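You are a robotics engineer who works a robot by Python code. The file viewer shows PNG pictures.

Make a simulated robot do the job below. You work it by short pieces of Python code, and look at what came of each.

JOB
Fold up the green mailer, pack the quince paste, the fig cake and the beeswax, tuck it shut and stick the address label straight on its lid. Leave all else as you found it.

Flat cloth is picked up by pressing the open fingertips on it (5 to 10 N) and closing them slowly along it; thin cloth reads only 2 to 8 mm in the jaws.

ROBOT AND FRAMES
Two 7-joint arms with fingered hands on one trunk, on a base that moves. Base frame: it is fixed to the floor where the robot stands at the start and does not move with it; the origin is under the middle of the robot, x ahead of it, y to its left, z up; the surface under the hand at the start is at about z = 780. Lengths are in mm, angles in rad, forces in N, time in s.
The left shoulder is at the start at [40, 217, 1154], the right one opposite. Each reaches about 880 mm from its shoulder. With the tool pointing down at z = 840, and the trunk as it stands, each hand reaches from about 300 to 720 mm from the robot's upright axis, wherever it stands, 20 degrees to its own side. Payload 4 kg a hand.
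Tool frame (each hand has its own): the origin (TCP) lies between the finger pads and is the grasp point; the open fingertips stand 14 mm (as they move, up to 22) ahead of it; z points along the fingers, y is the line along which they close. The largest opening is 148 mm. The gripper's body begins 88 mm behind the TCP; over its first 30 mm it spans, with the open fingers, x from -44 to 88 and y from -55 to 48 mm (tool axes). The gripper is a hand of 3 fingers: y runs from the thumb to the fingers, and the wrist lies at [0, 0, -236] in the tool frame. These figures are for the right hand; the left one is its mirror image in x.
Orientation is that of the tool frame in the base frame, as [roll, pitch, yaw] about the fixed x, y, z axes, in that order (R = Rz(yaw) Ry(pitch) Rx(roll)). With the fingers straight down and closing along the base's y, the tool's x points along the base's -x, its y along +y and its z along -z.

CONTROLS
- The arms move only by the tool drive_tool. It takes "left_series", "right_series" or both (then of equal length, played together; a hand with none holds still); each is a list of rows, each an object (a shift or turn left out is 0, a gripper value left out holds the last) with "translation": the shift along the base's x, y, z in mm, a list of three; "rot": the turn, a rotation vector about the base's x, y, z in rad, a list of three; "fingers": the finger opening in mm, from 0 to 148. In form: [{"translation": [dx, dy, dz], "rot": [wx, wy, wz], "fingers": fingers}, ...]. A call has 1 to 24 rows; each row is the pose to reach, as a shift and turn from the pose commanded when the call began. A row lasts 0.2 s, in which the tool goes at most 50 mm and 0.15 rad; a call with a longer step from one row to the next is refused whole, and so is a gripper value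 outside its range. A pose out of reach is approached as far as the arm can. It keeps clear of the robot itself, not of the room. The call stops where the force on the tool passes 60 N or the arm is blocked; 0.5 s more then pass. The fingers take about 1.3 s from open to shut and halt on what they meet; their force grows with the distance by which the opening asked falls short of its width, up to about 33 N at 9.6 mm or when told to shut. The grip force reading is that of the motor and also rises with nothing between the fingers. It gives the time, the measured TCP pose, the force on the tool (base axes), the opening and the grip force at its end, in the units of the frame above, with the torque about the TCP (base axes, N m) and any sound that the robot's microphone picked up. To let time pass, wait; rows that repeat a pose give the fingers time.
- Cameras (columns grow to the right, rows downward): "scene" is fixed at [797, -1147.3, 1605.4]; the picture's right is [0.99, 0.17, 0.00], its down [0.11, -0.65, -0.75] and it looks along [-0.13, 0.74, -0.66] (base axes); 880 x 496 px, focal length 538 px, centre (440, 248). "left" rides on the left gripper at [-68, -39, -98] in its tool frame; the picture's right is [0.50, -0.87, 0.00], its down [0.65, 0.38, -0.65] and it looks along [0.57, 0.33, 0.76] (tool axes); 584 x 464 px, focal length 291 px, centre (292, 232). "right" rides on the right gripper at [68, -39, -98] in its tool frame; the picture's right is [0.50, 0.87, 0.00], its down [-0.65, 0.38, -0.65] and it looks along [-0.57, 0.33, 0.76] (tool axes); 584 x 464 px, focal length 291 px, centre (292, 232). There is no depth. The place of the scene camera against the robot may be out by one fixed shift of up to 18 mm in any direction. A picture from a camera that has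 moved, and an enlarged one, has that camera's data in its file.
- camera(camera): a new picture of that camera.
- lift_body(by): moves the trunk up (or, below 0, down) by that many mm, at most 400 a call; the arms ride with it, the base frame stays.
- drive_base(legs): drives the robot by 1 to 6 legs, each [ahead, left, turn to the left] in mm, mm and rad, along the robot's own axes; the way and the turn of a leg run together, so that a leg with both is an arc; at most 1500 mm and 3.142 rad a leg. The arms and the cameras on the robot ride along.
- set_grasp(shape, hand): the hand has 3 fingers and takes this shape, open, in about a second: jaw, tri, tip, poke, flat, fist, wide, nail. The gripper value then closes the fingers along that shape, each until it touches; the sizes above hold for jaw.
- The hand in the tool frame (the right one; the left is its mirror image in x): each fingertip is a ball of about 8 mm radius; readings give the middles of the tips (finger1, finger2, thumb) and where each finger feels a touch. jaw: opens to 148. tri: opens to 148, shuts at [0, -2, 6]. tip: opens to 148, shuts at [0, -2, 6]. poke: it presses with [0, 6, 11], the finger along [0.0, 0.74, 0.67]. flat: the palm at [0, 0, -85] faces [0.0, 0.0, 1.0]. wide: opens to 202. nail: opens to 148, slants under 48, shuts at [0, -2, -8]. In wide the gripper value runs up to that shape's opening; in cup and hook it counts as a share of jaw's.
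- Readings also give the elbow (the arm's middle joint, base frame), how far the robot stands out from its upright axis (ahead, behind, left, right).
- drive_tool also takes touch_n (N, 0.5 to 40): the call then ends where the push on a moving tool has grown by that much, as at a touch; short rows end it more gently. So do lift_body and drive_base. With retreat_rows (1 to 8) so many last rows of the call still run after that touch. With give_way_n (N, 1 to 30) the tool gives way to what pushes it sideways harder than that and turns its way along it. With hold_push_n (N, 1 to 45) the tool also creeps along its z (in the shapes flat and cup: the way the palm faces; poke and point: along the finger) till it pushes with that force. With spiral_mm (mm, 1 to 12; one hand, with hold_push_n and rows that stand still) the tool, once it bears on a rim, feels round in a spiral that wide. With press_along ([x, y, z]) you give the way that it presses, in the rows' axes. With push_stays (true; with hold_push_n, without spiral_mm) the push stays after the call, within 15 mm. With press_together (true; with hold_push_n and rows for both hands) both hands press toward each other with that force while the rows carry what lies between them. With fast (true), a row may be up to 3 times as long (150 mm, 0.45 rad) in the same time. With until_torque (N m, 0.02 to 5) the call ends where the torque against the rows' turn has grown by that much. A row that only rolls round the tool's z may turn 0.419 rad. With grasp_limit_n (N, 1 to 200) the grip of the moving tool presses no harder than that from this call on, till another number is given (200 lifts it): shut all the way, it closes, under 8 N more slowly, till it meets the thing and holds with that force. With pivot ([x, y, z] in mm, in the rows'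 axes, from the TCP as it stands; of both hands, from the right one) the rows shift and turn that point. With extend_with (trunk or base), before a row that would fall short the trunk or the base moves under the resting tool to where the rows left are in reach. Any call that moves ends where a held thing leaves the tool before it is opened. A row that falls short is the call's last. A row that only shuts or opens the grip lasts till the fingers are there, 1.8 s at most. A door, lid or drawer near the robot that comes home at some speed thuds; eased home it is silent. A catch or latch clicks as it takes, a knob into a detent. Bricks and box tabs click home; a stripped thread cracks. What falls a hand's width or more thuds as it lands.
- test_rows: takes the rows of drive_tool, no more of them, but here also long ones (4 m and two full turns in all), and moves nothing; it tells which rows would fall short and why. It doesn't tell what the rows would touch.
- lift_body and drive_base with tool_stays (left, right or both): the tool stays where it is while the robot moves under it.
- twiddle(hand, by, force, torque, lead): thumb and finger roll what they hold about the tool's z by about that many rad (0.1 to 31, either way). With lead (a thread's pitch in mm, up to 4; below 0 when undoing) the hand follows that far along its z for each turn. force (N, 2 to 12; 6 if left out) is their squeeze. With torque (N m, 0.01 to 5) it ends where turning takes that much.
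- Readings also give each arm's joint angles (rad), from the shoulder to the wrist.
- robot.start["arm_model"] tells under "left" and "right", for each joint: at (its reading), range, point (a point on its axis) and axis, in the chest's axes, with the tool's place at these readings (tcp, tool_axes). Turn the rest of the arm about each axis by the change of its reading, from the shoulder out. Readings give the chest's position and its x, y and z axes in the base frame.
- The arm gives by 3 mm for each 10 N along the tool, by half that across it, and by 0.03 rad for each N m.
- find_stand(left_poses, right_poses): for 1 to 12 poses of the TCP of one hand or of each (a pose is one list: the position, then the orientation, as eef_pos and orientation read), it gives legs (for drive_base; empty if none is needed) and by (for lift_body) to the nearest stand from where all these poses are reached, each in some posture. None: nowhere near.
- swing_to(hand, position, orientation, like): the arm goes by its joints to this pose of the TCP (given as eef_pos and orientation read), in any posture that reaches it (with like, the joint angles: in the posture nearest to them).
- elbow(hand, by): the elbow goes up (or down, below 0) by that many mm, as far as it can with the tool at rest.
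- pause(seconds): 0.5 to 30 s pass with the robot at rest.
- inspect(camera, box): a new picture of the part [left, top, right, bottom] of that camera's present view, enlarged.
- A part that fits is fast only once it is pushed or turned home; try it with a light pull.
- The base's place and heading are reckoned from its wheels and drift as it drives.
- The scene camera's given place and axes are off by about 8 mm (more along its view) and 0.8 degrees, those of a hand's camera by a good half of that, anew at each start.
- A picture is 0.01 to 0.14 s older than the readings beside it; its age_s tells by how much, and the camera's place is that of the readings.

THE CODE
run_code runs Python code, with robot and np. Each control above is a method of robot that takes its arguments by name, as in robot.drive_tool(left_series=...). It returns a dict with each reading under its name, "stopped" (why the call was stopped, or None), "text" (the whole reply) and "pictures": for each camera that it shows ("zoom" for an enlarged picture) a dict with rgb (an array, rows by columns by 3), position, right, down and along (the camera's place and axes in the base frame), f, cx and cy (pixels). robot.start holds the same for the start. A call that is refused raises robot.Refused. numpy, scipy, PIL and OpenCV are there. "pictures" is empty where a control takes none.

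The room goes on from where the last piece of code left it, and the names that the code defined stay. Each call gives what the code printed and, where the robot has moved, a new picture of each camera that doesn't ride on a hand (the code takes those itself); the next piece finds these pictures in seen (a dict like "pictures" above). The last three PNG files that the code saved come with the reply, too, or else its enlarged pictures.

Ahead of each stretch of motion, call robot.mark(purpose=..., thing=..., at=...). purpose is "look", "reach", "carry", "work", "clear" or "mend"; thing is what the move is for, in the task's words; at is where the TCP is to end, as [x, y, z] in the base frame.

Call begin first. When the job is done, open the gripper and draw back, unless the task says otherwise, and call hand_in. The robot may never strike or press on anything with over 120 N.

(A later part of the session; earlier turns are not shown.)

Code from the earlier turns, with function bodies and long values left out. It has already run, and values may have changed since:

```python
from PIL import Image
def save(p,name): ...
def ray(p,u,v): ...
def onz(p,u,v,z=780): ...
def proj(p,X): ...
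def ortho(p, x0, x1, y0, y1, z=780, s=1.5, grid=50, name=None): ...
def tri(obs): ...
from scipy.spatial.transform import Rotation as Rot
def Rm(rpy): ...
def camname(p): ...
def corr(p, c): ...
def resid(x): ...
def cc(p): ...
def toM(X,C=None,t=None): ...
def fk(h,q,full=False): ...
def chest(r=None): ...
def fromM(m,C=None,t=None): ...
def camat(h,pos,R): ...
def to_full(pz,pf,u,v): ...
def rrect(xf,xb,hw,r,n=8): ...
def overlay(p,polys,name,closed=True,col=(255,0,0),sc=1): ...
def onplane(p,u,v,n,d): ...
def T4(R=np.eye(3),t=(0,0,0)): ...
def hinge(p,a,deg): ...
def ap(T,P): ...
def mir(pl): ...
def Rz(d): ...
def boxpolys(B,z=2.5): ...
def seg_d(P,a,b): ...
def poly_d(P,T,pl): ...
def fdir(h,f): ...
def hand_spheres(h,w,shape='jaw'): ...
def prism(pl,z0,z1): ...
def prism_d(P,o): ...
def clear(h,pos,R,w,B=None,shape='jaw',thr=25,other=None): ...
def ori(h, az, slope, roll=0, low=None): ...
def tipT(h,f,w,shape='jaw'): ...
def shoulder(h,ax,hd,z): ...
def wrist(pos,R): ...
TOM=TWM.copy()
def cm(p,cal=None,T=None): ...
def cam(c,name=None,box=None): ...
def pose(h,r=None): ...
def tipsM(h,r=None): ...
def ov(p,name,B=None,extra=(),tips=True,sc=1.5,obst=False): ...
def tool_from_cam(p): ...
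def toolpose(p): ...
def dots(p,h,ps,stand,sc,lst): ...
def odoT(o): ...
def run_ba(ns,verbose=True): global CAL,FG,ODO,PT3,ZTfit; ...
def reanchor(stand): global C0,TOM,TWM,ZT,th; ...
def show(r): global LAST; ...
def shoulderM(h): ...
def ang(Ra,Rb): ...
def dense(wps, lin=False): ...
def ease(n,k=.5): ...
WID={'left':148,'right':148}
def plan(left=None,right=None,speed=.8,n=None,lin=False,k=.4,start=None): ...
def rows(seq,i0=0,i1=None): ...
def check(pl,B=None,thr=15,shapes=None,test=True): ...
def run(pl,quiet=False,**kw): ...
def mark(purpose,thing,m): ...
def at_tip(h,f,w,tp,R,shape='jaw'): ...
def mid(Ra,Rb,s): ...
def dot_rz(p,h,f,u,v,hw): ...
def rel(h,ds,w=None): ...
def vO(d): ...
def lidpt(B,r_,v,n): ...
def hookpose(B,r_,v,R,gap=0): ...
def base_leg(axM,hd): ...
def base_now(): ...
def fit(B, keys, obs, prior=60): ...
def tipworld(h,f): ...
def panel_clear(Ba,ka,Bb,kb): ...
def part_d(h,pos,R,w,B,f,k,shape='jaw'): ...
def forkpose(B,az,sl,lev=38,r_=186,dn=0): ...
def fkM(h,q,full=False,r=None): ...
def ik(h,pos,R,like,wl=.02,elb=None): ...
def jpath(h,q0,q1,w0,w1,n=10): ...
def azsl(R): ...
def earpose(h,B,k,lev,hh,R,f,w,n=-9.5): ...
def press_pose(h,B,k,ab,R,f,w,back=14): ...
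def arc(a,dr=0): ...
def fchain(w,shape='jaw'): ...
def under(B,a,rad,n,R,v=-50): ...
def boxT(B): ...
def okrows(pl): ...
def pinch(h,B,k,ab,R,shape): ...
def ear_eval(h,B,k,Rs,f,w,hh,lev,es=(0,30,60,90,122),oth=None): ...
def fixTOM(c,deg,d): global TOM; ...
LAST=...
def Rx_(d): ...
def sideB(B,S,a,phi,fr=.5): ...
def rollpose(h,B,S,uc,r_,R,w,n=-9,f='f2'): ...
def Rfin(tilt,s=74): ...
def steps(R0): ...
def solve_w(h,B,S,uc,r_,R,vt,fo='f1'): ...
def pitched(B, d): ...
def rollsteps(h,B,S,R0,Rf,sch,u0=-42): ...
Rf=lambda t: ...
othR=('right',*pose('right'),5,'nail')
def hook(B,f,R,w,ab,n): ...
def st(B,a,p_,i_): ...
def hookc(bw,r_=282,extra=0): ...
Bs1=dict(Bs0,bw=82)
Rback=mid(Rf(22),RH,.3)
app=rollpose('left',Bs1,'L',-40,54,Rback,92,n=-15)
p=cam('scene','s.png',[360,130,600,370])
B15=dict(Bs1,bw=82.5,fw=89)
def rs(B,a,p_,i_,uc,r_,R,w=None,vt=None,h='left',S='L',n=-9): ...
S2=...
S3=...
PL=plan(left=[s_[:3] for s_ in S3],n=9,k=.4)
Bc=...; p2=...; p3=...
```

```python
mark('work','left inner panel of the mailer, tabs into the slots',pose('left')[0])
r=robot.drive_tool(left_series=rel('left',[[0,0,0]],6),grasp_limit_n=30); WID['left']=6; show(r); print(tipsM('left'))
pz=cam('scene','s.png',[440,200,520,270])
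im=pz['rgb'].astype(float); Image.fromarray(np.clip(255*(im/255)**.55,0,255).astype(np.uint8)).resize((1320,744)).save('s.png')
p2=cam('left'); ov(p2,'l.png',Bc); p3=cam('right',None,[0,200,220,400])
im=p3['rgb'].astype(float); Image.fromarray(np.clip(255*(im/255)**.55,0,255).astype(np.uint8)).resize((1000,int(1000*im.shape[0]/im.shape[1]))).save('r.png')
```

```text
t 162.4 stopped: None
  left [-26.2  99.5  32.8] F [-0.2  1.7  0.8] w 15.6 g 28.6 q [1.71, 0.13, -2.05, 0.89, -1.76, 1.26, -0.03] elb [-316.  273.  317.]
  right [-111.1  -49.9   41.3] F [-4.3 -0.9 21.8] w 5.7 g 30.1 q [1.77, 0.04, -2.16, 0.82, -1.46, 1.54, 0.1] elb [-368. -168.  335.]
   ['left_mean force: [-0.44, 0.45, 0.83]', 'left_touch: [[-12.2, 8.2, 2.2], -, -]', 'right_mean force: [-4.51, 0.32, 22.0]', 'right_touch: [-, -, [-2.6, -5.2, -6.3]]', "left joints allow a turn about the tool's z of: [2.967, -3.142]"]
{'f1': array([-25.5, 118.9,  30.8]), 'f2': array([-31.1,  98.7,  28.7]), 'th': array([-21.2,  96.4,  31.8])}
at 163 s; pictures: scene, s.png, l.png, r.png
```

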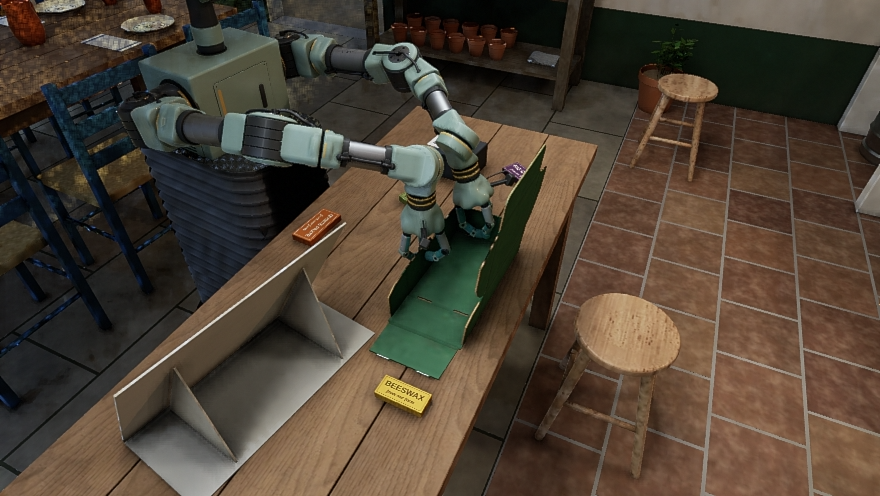

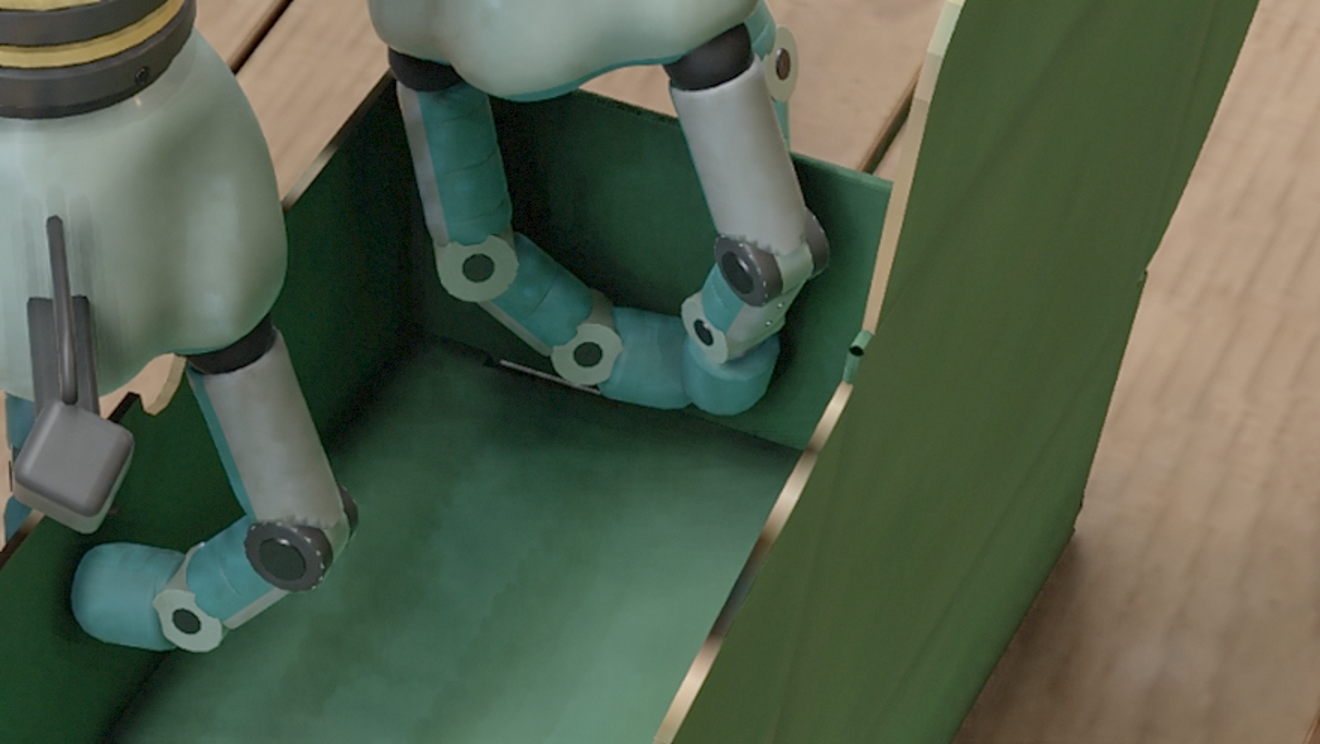

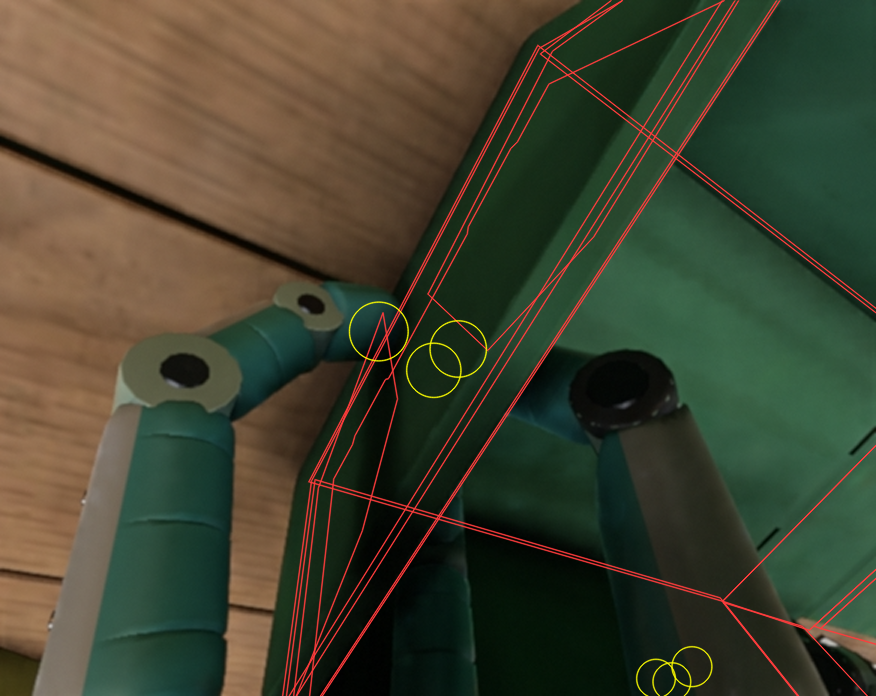

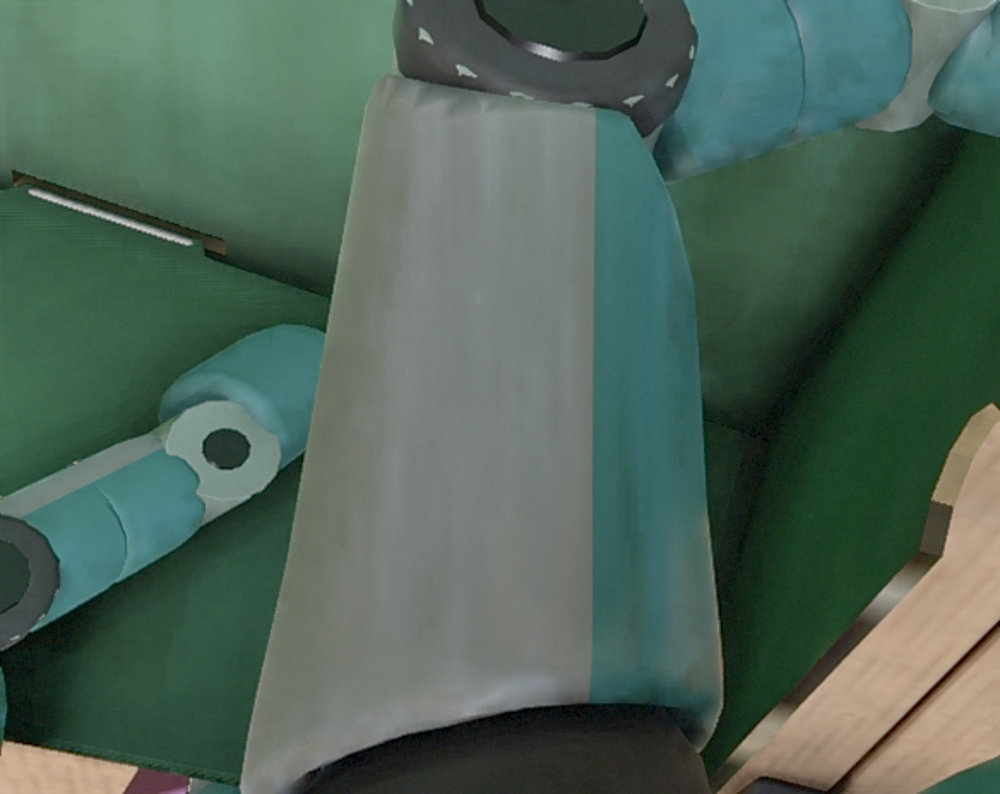

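```python
print([k for k in LAST.keys() if 'left' not in k and 'right' not in k])
def gam(q,n,W=1100,g=.55):
    im=q['rgb'].astype(float); Image.fromarray(np.clip(255*(im/255)**g,0,255).astype(np.uint8)).resize((W,int(W*im.shape[0]/im.shape[1])),Image.BICUBIC).save(n)
p3=cam('right',None,[0,230,70,280]); gam(p3,'r.png')
pz=cam('scene',None,[455,222,490,248]); gam(pz,'s.png')
```

```text
['stopped', 'text', 'time_s', 'robot x, y, heading', 'stands out', 'chest position', 'chest axes', 'pictures']
at 163 s; pictures: r.png, s.png
```

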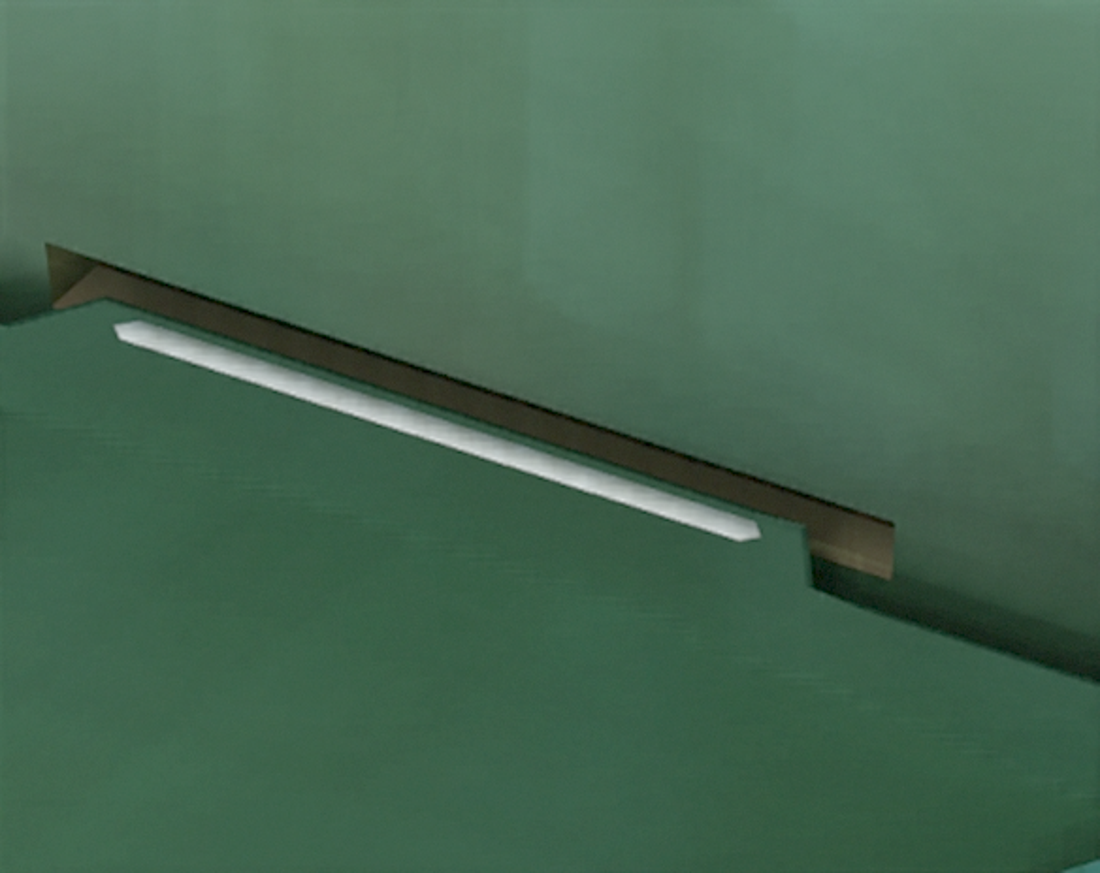

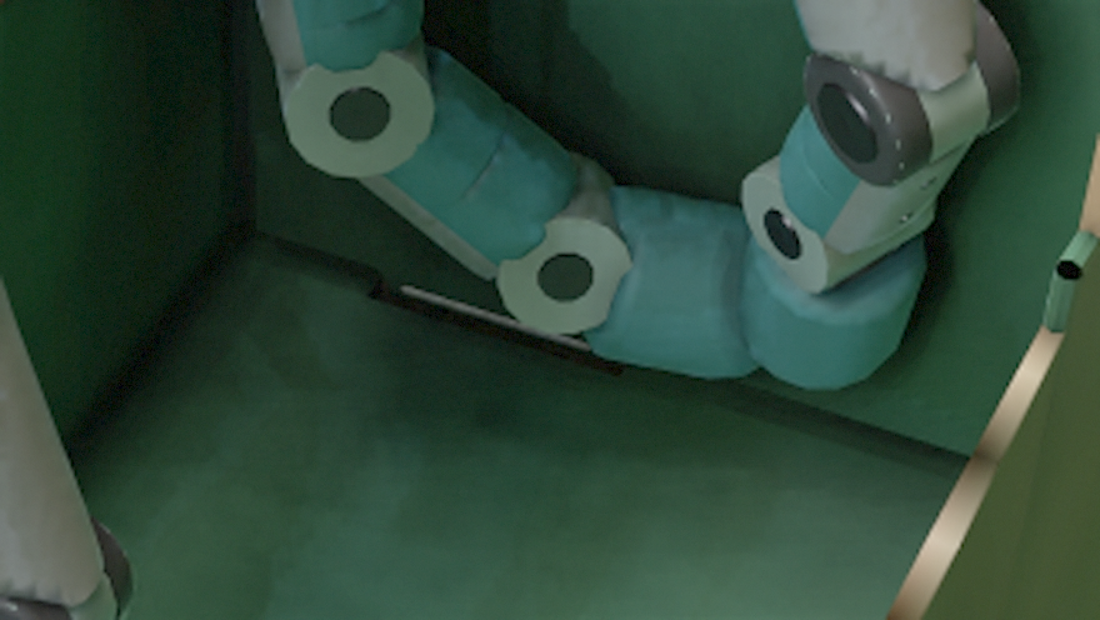

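```python
mark('work','left inner panel of the mailer, try whether it holds',pose('left')[0])
r=robot.drive_tool(left_series=rel('left',[[0,0,0]],36)); WID['left']=36; show(r); print(tipsM('left'))
p3=cam('right',None,[0,210,140,330]); gam(p3,'r.png'); 
pz=cam('scene',None,[445,200,515,262]); gam(pz,'s.png')
p2=cam('left'); ov(p2,'l.png',Bc)
```

```text
t 164.9 stopped: None
  left [-26.1  99.   31.1] F [-0.6 -2.2 -0.4] w 35.9 g 0.0 q [1.71, 0.13, -2.05, 0.9, -1.77, 1.26, -0.03] elb [-316.  273.  317.]
  right [-111.1  -49.9   41.3] F [-5.2 -0.3 22.7] w 5.7 g 30.1 q [1.77, 0.04, -2.16, 0.82, -1.46, 1.54, 0.1] elb [-368. -168.  335.]
   ['left_mean force: [0.03, -0.03, 0.33]', 'left_touch: [-, [16.9, 18.0, 7.0], -]', 'right_mean force: [-4.39, 0.82, 22.36]', 'right_touch: [-, -, [-3.0, -4.3, -6.0]]', "left joints allow a turn about the tool's z of: [2.967, -3.142]"]
{'f1': array([-22.9, 123.8,  25. ]), 'f2': array([-46.4,  86.6,  18.3]), 'th': array([-3.4, 85.5, 33. ])}
at 165 s; pictures: scene, r.png, s.png, l.png
```

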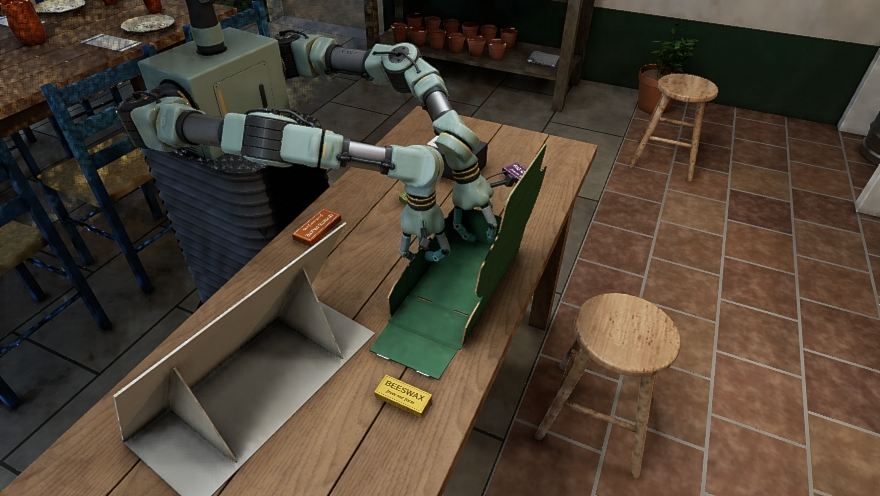

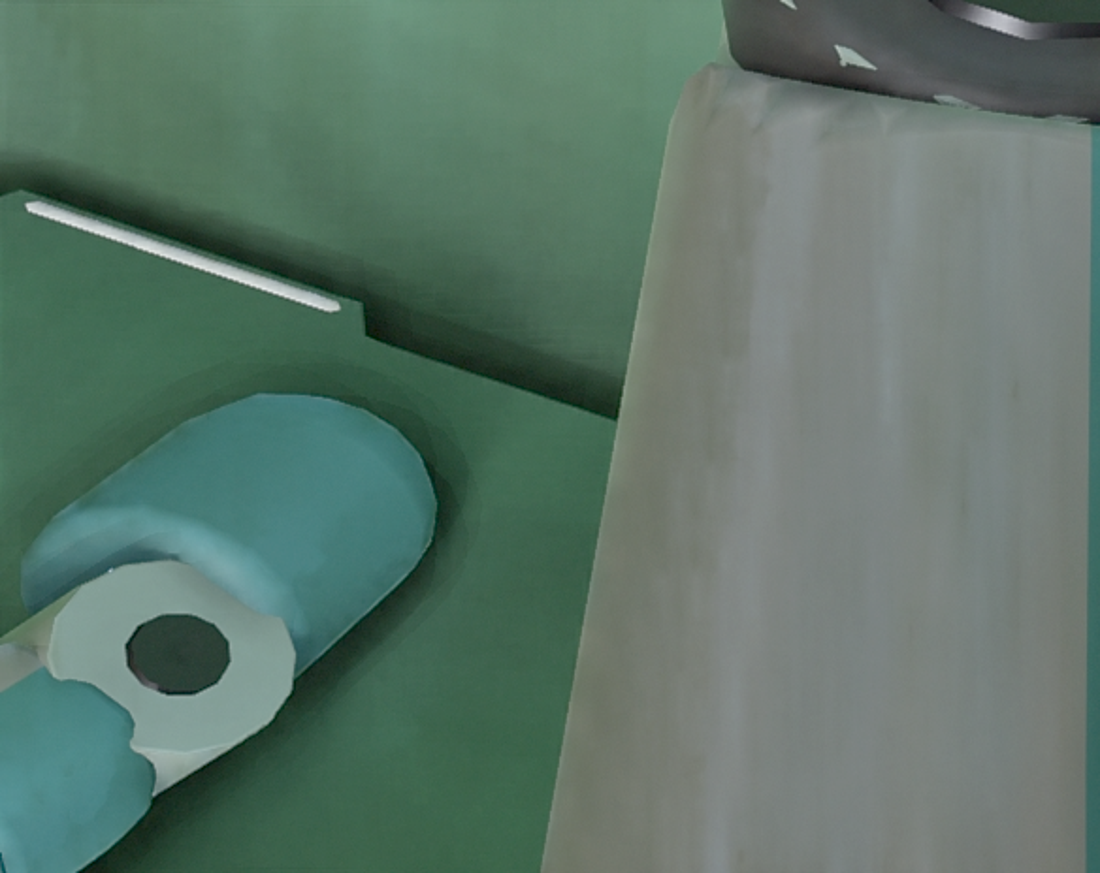

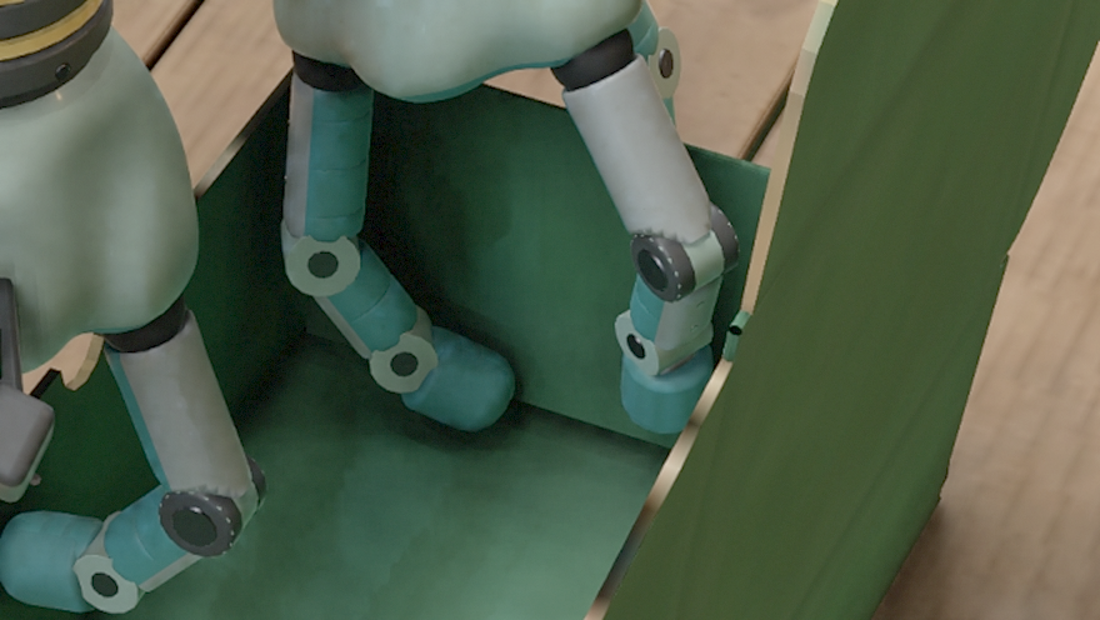

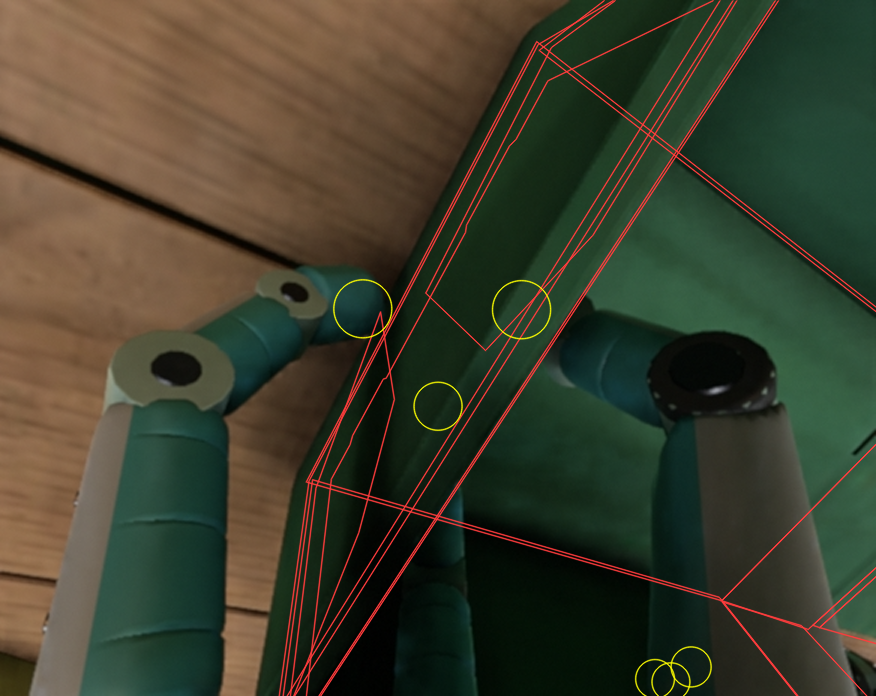

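```python
mark('work','left inner panel of the mailer, tabs into the slots',pose('left')[0]+[0,0,-5])
r=robot.drive_tool(left_series=rel('left',[[0,0,0]],6),grasp_limit_n=24); WID['left']=6; show(r)
r=robot.drive_tool(left_series=rel('left',[[0,0,-2],[0,0,-4],[0,0,-6],[0,0,-6],[0,0,-6],[0,0,-6]]),hold_push_n=36,press_along=[0,0,-1],push_stays=True); show(r); print(tipsM('left'))
rr=robot.inspect(camera='right',box=[0,230,70,280]); print(rr['text'][-300:]); gam(rr['pictures']['zoom'],'r.png')
pz=cam('scene',None,[445,200,515,262]); gam(pz,'s.png')
```

```text
t 166.1 stopped: None
  left [-26.3 102.6  30.6] F [1.5 4.1 0.4] w 19.2 g 24.0 q [1.71, 0.13, -2.05, 0.9, -1.77, 1.26, -0.02] elb [-316.  279.  315.]
  right [-111.1  -49.9   41.2] F [-6.2 -1.8 23.2] w 5.7 g 30.1 q [1.77, 0.04, -2.16, 0.82, -1.46, 1.53, 0.1] elb [-365. -166.  331.]
   ['left_mean force: [0.55, 1.29, 0.32]', 'left_touch: [[-8.6, 5.8, 4.0], [1.9, 1.4, 1.0], [-1.8, -4.9, 1.7]]', 'right_mean force: [-5.28, 0.57, 22.58]', 'right_touch: [-, -, [-2.8, -5.2, -6.6]]', "left joints allow a turn about the tool's z of: [2.967, -3.142]"]
t 167.7 stopped: None
  left [-25.8 102.9  22.4] F [-6.3  6.1 32.8] w 22.3 g 24.0 q [1.69, 0.13, -2.06, 0.89, -1.79, 1.24, -0.0] elb [-317.  278.  309.]
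  right [-111.3  -49.9   41.3] F [ 1.5  0.8 18.6] w 5.8 g 30.1 q [1.76, 0.04, -2.16, 0.79, -1.46, 1.54, 0.08] elb [-366. -164.  332.]
   ['left_mean force: [-2.92, 7.68, 29.43]', 'left_still pressing with: 36', 'left_touch: [[-10.0, 3.1, 1.6], -, [-0.6, -4.7, -0.2]]', 'right_mean force: [1.52, -0.28, 18.35]', 'right_touch: [-, -, [-2.6, -5.5, -5.7]]', "left joints allow a turn about the tool's z of: [2.967, -3.142]"]
{'f1': array([-22.2, 117.4,  22.2]), 'f2': array([-28.9,  97.8,  23. ]), 'th': array([-19. ,  98.5,  24.1])}
8.34 times; it has an f, cx and cy of its own
at 168 s; pictures: scene, r.png, s.png
```

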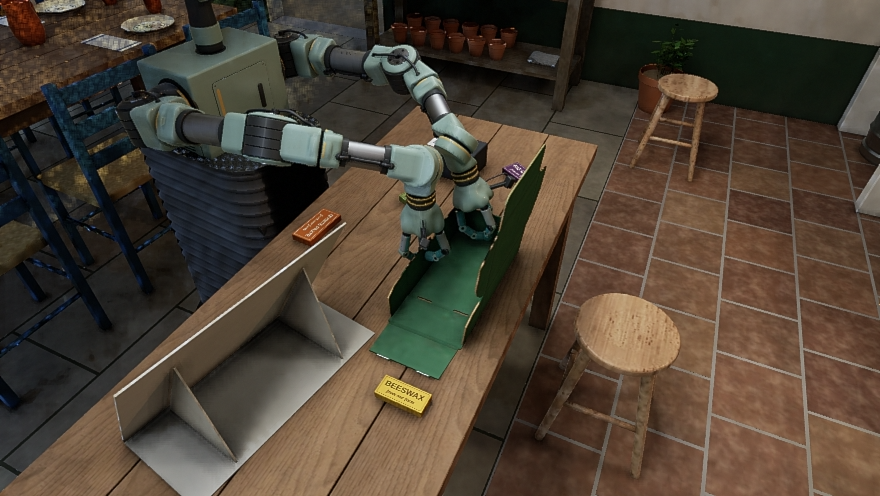

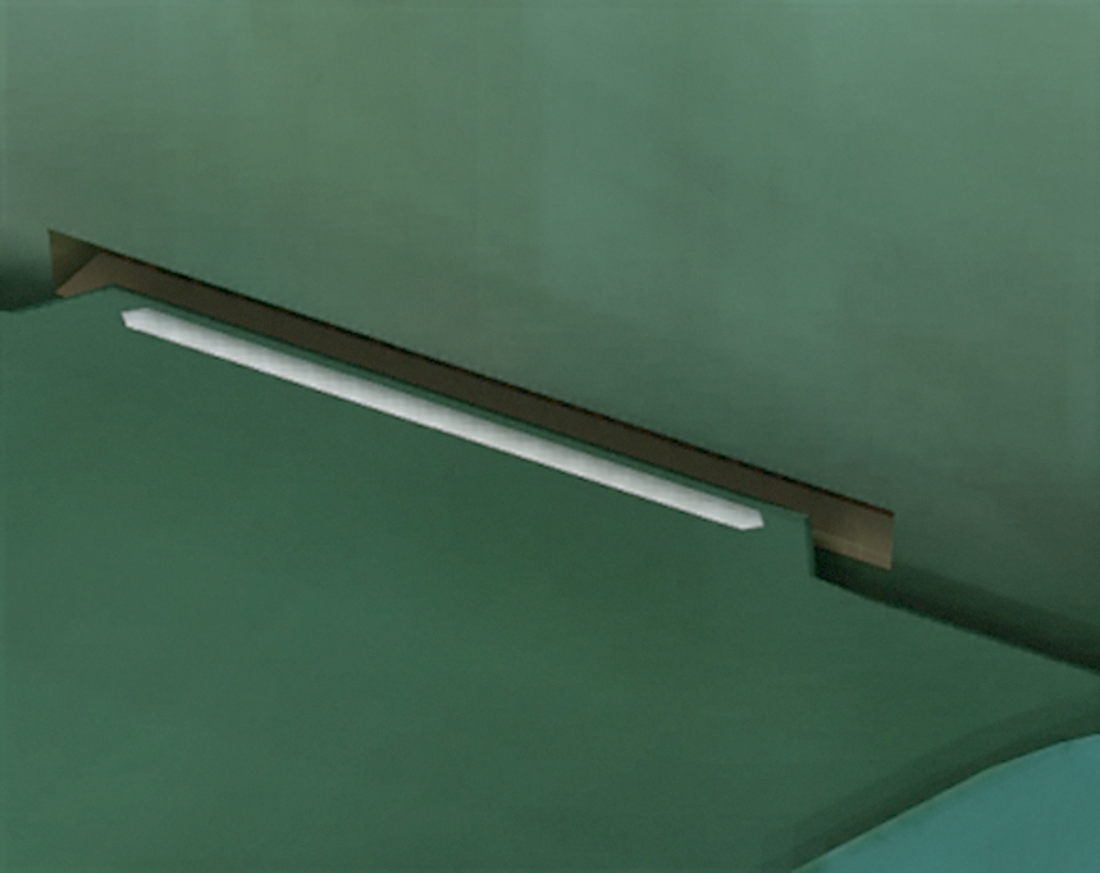

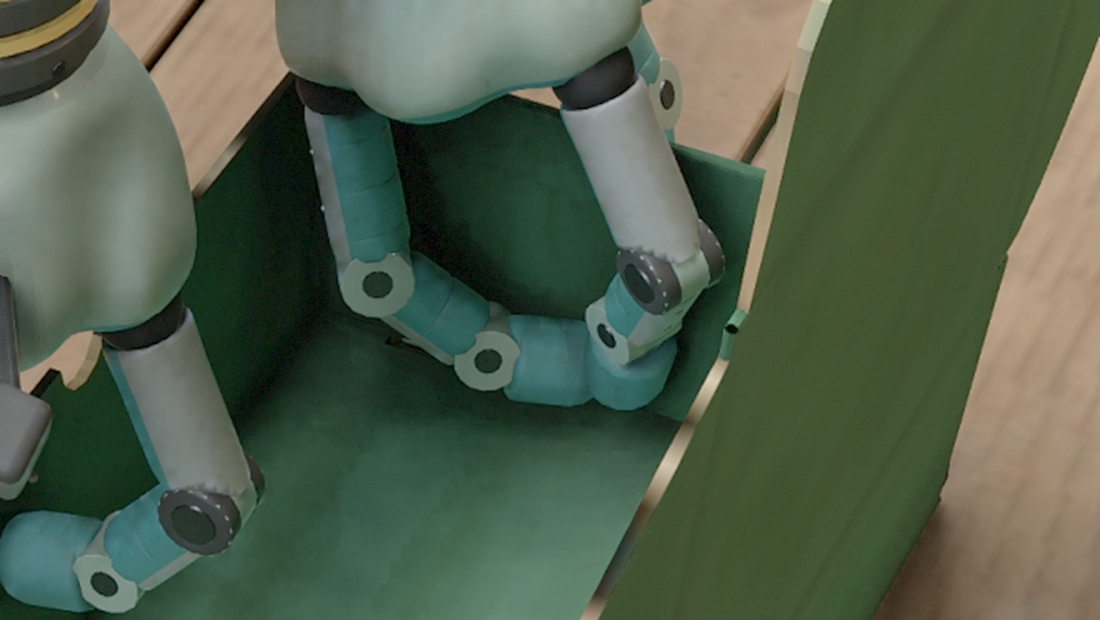

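```python
pL,RL=pose('left')
Rn=Rz(B15['yaw']+.6)@Rfin(0,62)
A=TOM[:3,:3].T
rv=A@Rot.from_matrix(Rn@Rf(0).T).as_rotvec()
tgt=ap(boxT(B15)['base'],[16,114.5,36])
Bk=dict(B15,sL=90,pL=57,iL=123,bw=83.5)
print(clear('left',tgt,Rn,20,Bk,'jaw',16,othR)); print(clear('left',tgt+[0,0,-14],Rn,20,Bk,'jaw',16,othR))
d=np.array([tgt[0]-pL[0],0,tgt[2]-pL[2]+15]); print(pL,tgt,d)
rows_=[dict(translation=(A@np.array([0,0,14.])).tolist(),fingers=30)]+[dict(translation=(A@np.array([d[0]*s,0,14+(d[2]-14)*s])).tolist(),rot=(rv*s).tolist(),fingers=30) for s in (.15,.55,1.)]
t=robot.test_rows(left_series=rows_)['text']; print(t.split('\n')[0])
if 'every row is in reach' in t:
    mark('mend','spine of the left side wall',tgt)
    r=robot.drive_tool(left_series=rows_); WID['left']=30; show(r); print(tipsM('left'))
    pz=cam('scene',None,[435,185,525,265]); gam(pz,'s.png')
    p3=cam('right',None,[0,200,260,464]); gam(p3,'r.png',900)
```

```text
[(-2, 'f1tip', 'sL'), (0, 'f1tip', 'eBL'), (2, 'f2tip', 'iL'), (2, 'thtip', 'iL'), (4, 'f1tip', 'iL'), (6, 'thtip', 'eBL'), (7, 'f2tip', 'eBL'), (8, 'f2tip', 'sL'), (8, 'thtip', 'sL'), (10, 'f1', 'eFL'), (11, 'f2', 'pL'), (11, 'f2tip', 'base'), (12, 'palm', 'iL'), (12, 'palm', 'pL'), (13, 'th', 'pL'), (14, 'f2tip', 'table')]
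[(-3, 'f2tip', 'base'), (-2, 'f1tip', 'sL'), (0, 'f1tip', 'eBL'), (0, 'f2tip', 'table'), (2, 'f2tip', 'iL'), (2, 'palm', 'iL'), (2, 'palm', 'pL'), (2, 'thtip', 'iL'), (4, 'f1tip', 'iL'), (6, 'thtip', 'eBL'), (6, 'wrist', 'iL'), (6, 'wrist', 'pL'), (7, 'f1tip', 'base'), (7, 'f2tip', 'eBL'), (8, 'f1tip', 'table'), (8, 'f2tip', 'sL'), (8, 'thtip', 'sL'), (9, 'palm', 'sL'), (10, 'f1', 'eFL'), (10, 'f2', 'pL'), (10, 'palm', 'fw'), (11, 'wrist', 'sL'), (12, 'palm', 'eFL'), (12, 'th', 'pL'), (12, 'thtip', 'base'), (15, 'thtip', 'table'), (16, 'f2', 'fw')]
[-25.8 102.9  22.4] [ -5.1 100.   36. ] [20.7  0.  28.6]
every row is in reach
t 169.0 stopped: None
  left [-7.  97.9 31. ] F [-0.7 -0.1 -0.4] w 31.6 g 0.1 q [1.72, 0.16, -2.08, 1.0, -1.91, 1.11, 0.2] elb [-317.  282.  314.]
  right [-110.8  -49.9   41.2] F [-5.1 -0.  23.1] w 5.8 g 29.6 q [1.77, 0.04, -2.16, 0.81, -1.46, 1.54, 0.1] elb [-365. -165.  335.]
   ['left_touch: [-, [20.0, 18.7, 8.0], -]', 'right_touch: [-, -, [-2.4, -4.8, -6.5]]', "left joints allow a turn about the tool's z of: [3.142, -3.142]"]
{'f1': array([ -3.9, 121. ,  26.3]), 'f2': array([-27.2,  83.7,  12.5]), 'th': array([13.5, 85.7, 35. ])}
at 169 s; pictures: scene, s.png, r.png
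```

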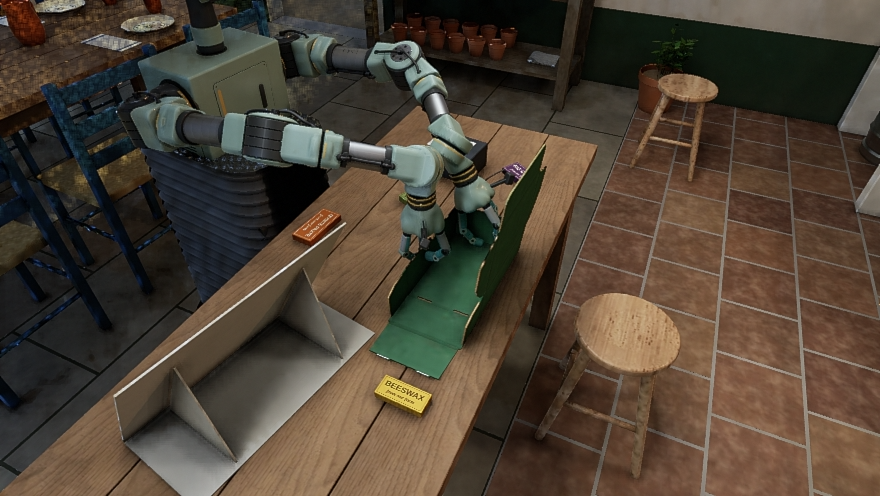

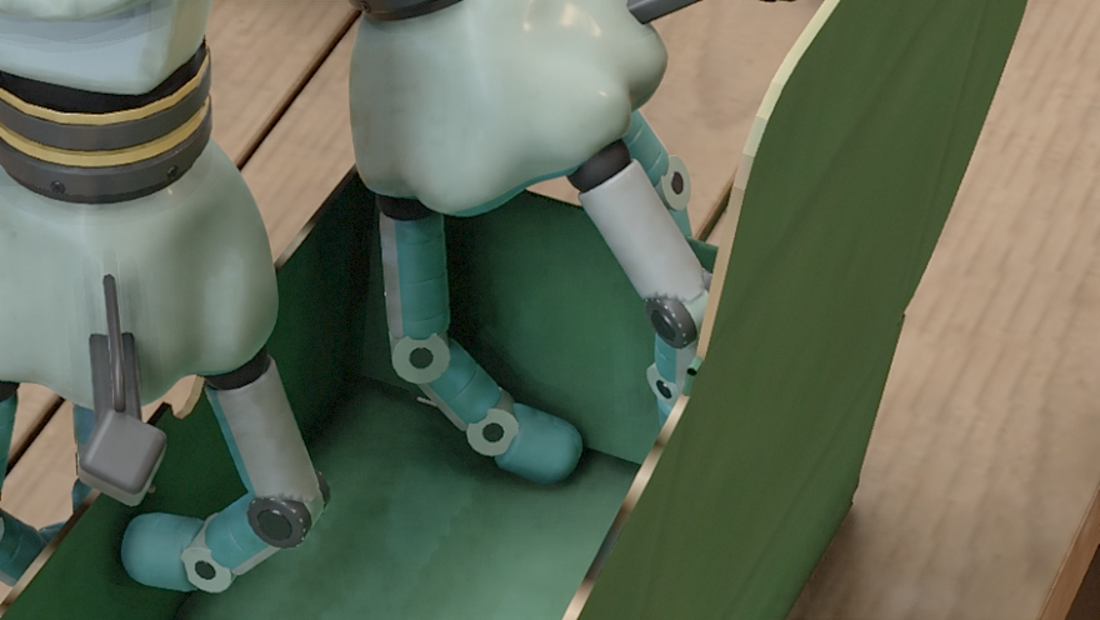

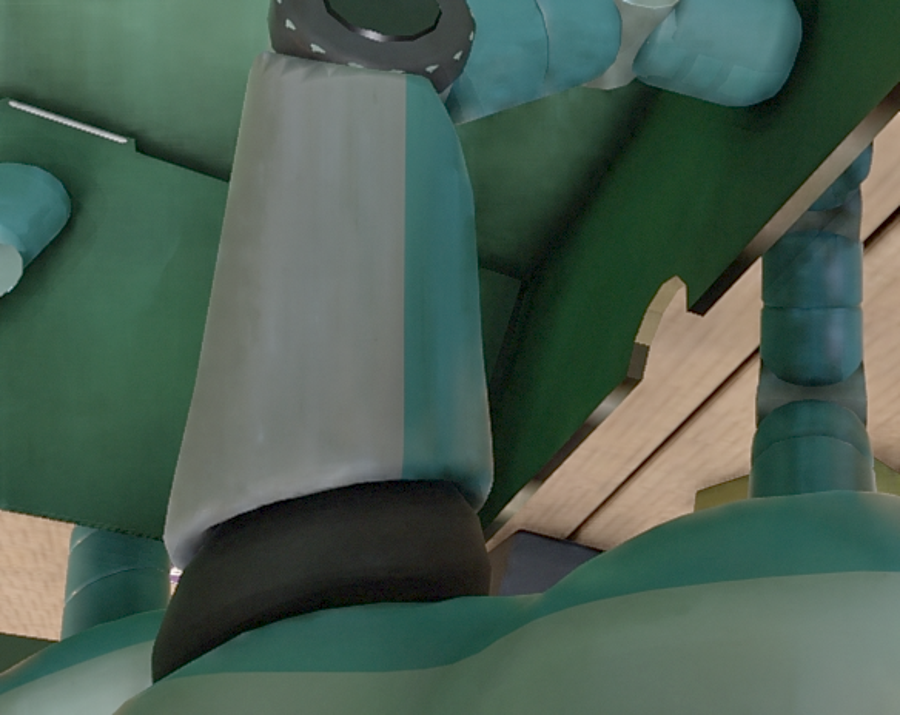

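```python
rv=A@Rot.from_matrix(Rz(B15['yaw']+.6)@Rfin(0,56)@Rn.T).as_rotvec()
mark('mend','spine of the left side wall',pose('left')[0]+[4,2,-5])
r=robot.drive_tool(left_series=[dict(translation=(A@np.array([2,1,3.])).tolist(),rot=(rv*.5).tolist(),fingers=18),dict(translation=(A@np.array([4,2,5.])).tolist(),rot=rv.tolist(),fingers=8),dict(translation=(A@np.array([4,2,5.])).tolist(),rot=rv.tolist(),fingers=6)],grasp_limit_n=11); WID['left']=6; show(r); print(tipsM('left'))
r=robot.drive_tool(left_series=rel('left',[[0,0,-2],[0,0,-4],[0,0,-6],[0,0,-6],[0,0,-6],[0,0,-6],[0,0,-6]]),hold_push_n=34,press_along=[0,0,-1],push_stays=True); show(r); print(tipsM('left'),r['left_ft_torque'])
p3=cam('right',None,[0,230,70,280]); gam(p3,'r.png')
pz=cam('scene',None,[435,185,525,265]); gam(pz,'s.png')
```

```text
t 170.4 stopped: None
  left [ -1.5 103.3  35.8] F [ 1.9  1.9 -2. ] w 18.9 g 10.7 q [1.74, 0.19, -2.11, 1.12, -2.05, 1.04, 0.39] elb [-318.  296.  326.]
  right [-110.9  -49.9   41.1] F [-5.9 -1.5 23.5] w 5.8 g 30.4 q [1.77, 0.04, -2.16, 0.82, -1.46, 1.54, 0.1] elb [-365. -165.  335.]
   ['left_touch: [[-7.5, 5.8, 3.6], [3.5, 5.9, 1.1], [-4.9, -8.0, 3.2]]', 'right_touch: [-, -, [-3.3, -5.4, -5.8]]', "left joints allow a turn about the tool's z of: [3.491, -2.967]"]
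{'f1': array([  0. , 118.3,  31.9]), 'f2': array([-6.4, 97.5, 31.6]), 'th': array([ 8. , 97.4, 38.8])}
t 172.1 stopped: None
  left [ -1.7 103.   19.6] F [-3.5  5.  28.5] w 19.9 g 11.0 q [1.7, 0.19, -2.1, 1.09, -2.05, 1.01, 0.38] elb [-314.  296.  309.]
  right [-110.9  -49.9   41.2] F [ 1.   0.8 18.6] w 5.8 g 30.1 q [1.76, 0.04, -2.16, 0.79, -1.46, 1.54, 0.08] elb [-365. -166.  332.]
   ['left_mean force: [-1.75, 5.94, 23.38]', 'left_still pressing with: 34', 'left_touch: [[-10.9, 1.0, 3.3], [1.8, 0.8, -0.3], [-2.2, -6.4, 2.2]]', 'right_mean force: [0.06, -0.11, 19.33]', 'right_touch: [-, -, [-3.4, -6.2, -5.9]]', "left joints allow a turn about the tool's z of: [3.491, -2.967]"]
{'f1': array([  4.5, 118.1,  19.9]), 'f2': array([-6.4, 97.4, 17.6]), 'th': array([ 7.2, 97.7, 21.6])} [0.25, 0.8, -0.24]
at 172 s; pictures: scene, r.png, s.png
```

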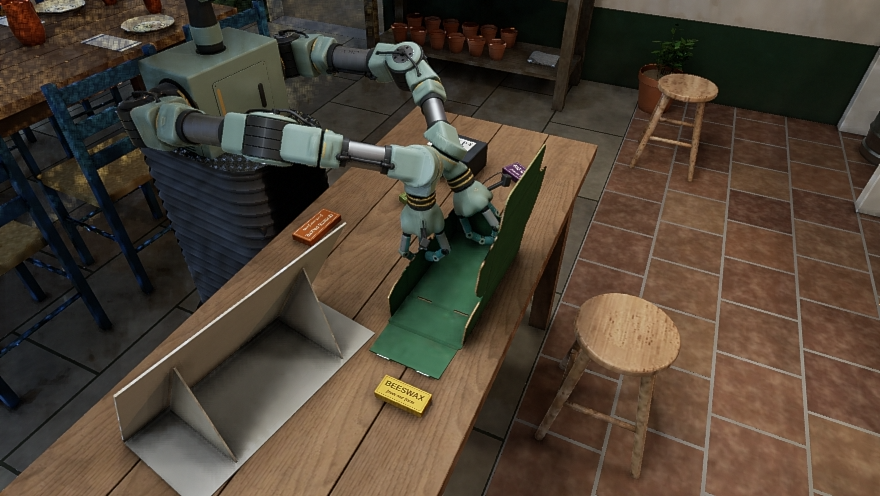

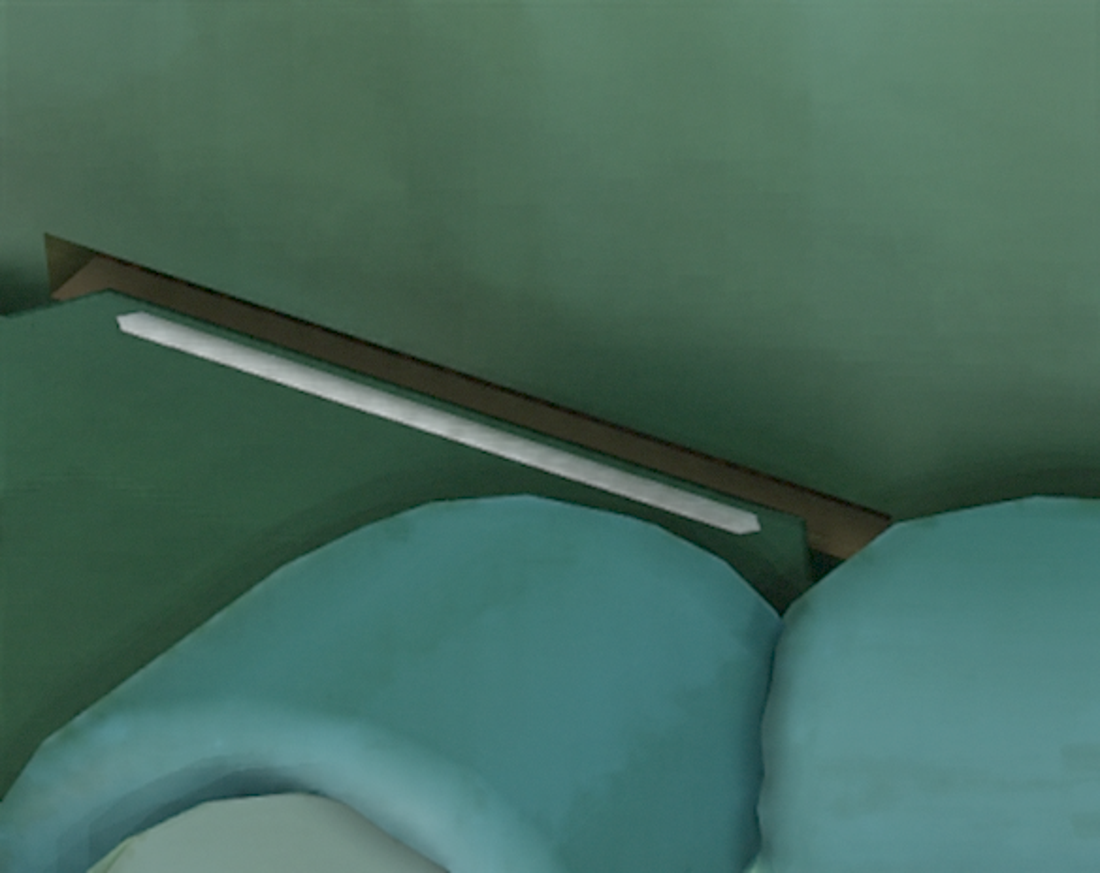

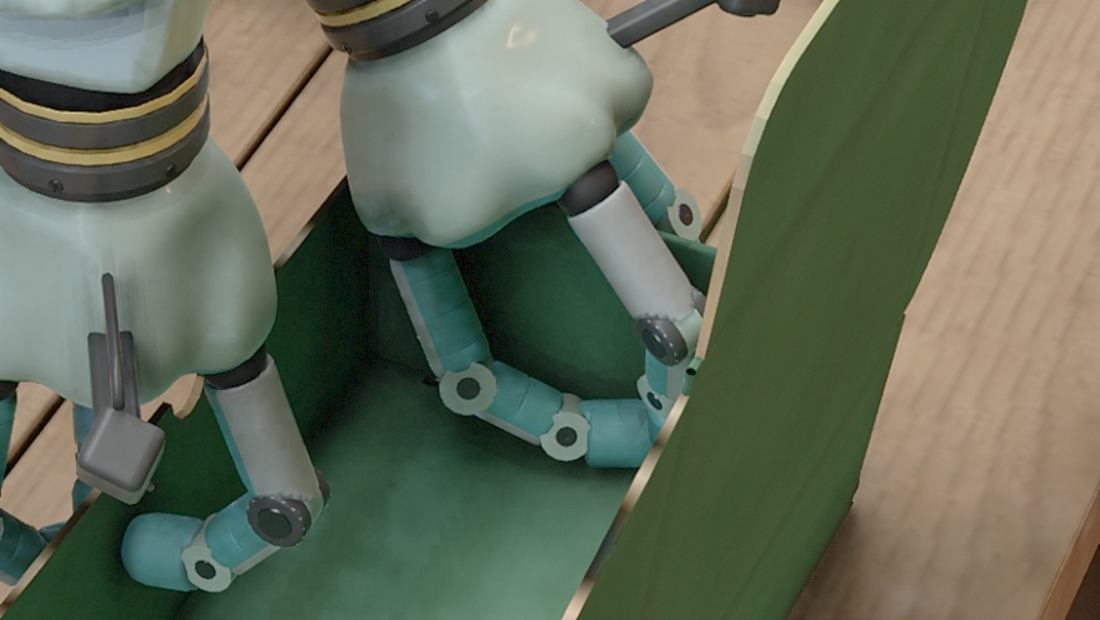

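```python
r=robot.drive_tool(left_series=rel('left',[[0,0,0]]*7),hold_push_n=44,press_along=[0,0,-1],push_stays=True,grasp_limit_n=7); show(r); print(tipsM('left'),TOM[:3,:3]@r['left_ft_torque']*10)
p3=cam('right',None,[0,230,70,280]); gam(p3,'r.png')
pz=cam('scene',None,[435,185,525,265]); gam(pz,'s.png')
p2=cam('left'); gam(p2,'l.png',900,.7)
```

```text
t 174.0 stopped: None
  left [ -2.9 102.8  15.7] F [-3.8  9.3 44.7] w 19.6 g 6.7 q [1.68, 0.18, -2.09, 1.05, -2.0, 1.02, 0.31] elb [-316.  294.  303.]
  right [-111.2  -50.    41.2] F [ 2.2 -0.5 18.7] w 5.8 g 29.7 q [1.76, 0.03, -2.16, 0.78, -1.46, 1.54, 0.08] elb [-369. -162.  330.]
   ['left_mean force: [-0.52, 7.8, 39.46]', 'left_still pressing with: 44', 'left_touch: [[-10.9, 3.0, 3.7], [7.3, 6.7, 4.4], [-4.6, -8.4, 3.3]]', 'right_mean force: [2.01, -0.61, 18.08]', 'right_touch: [-, -, [-3.2, -6.0, -6.2]]', "left joints allow a turn about the tool's z of: [3.491, -2.967]"]
{'f1': array([  3. , 117.4,  14.2]), 'f2': array([-6.6, 98.1, 14. ]), 'th': array([ 7.1, 96.6, 18.9])} [-1.6 21.1 -5.1]
at 174 s; pictures: scene, r.png, s.png, l.png
```

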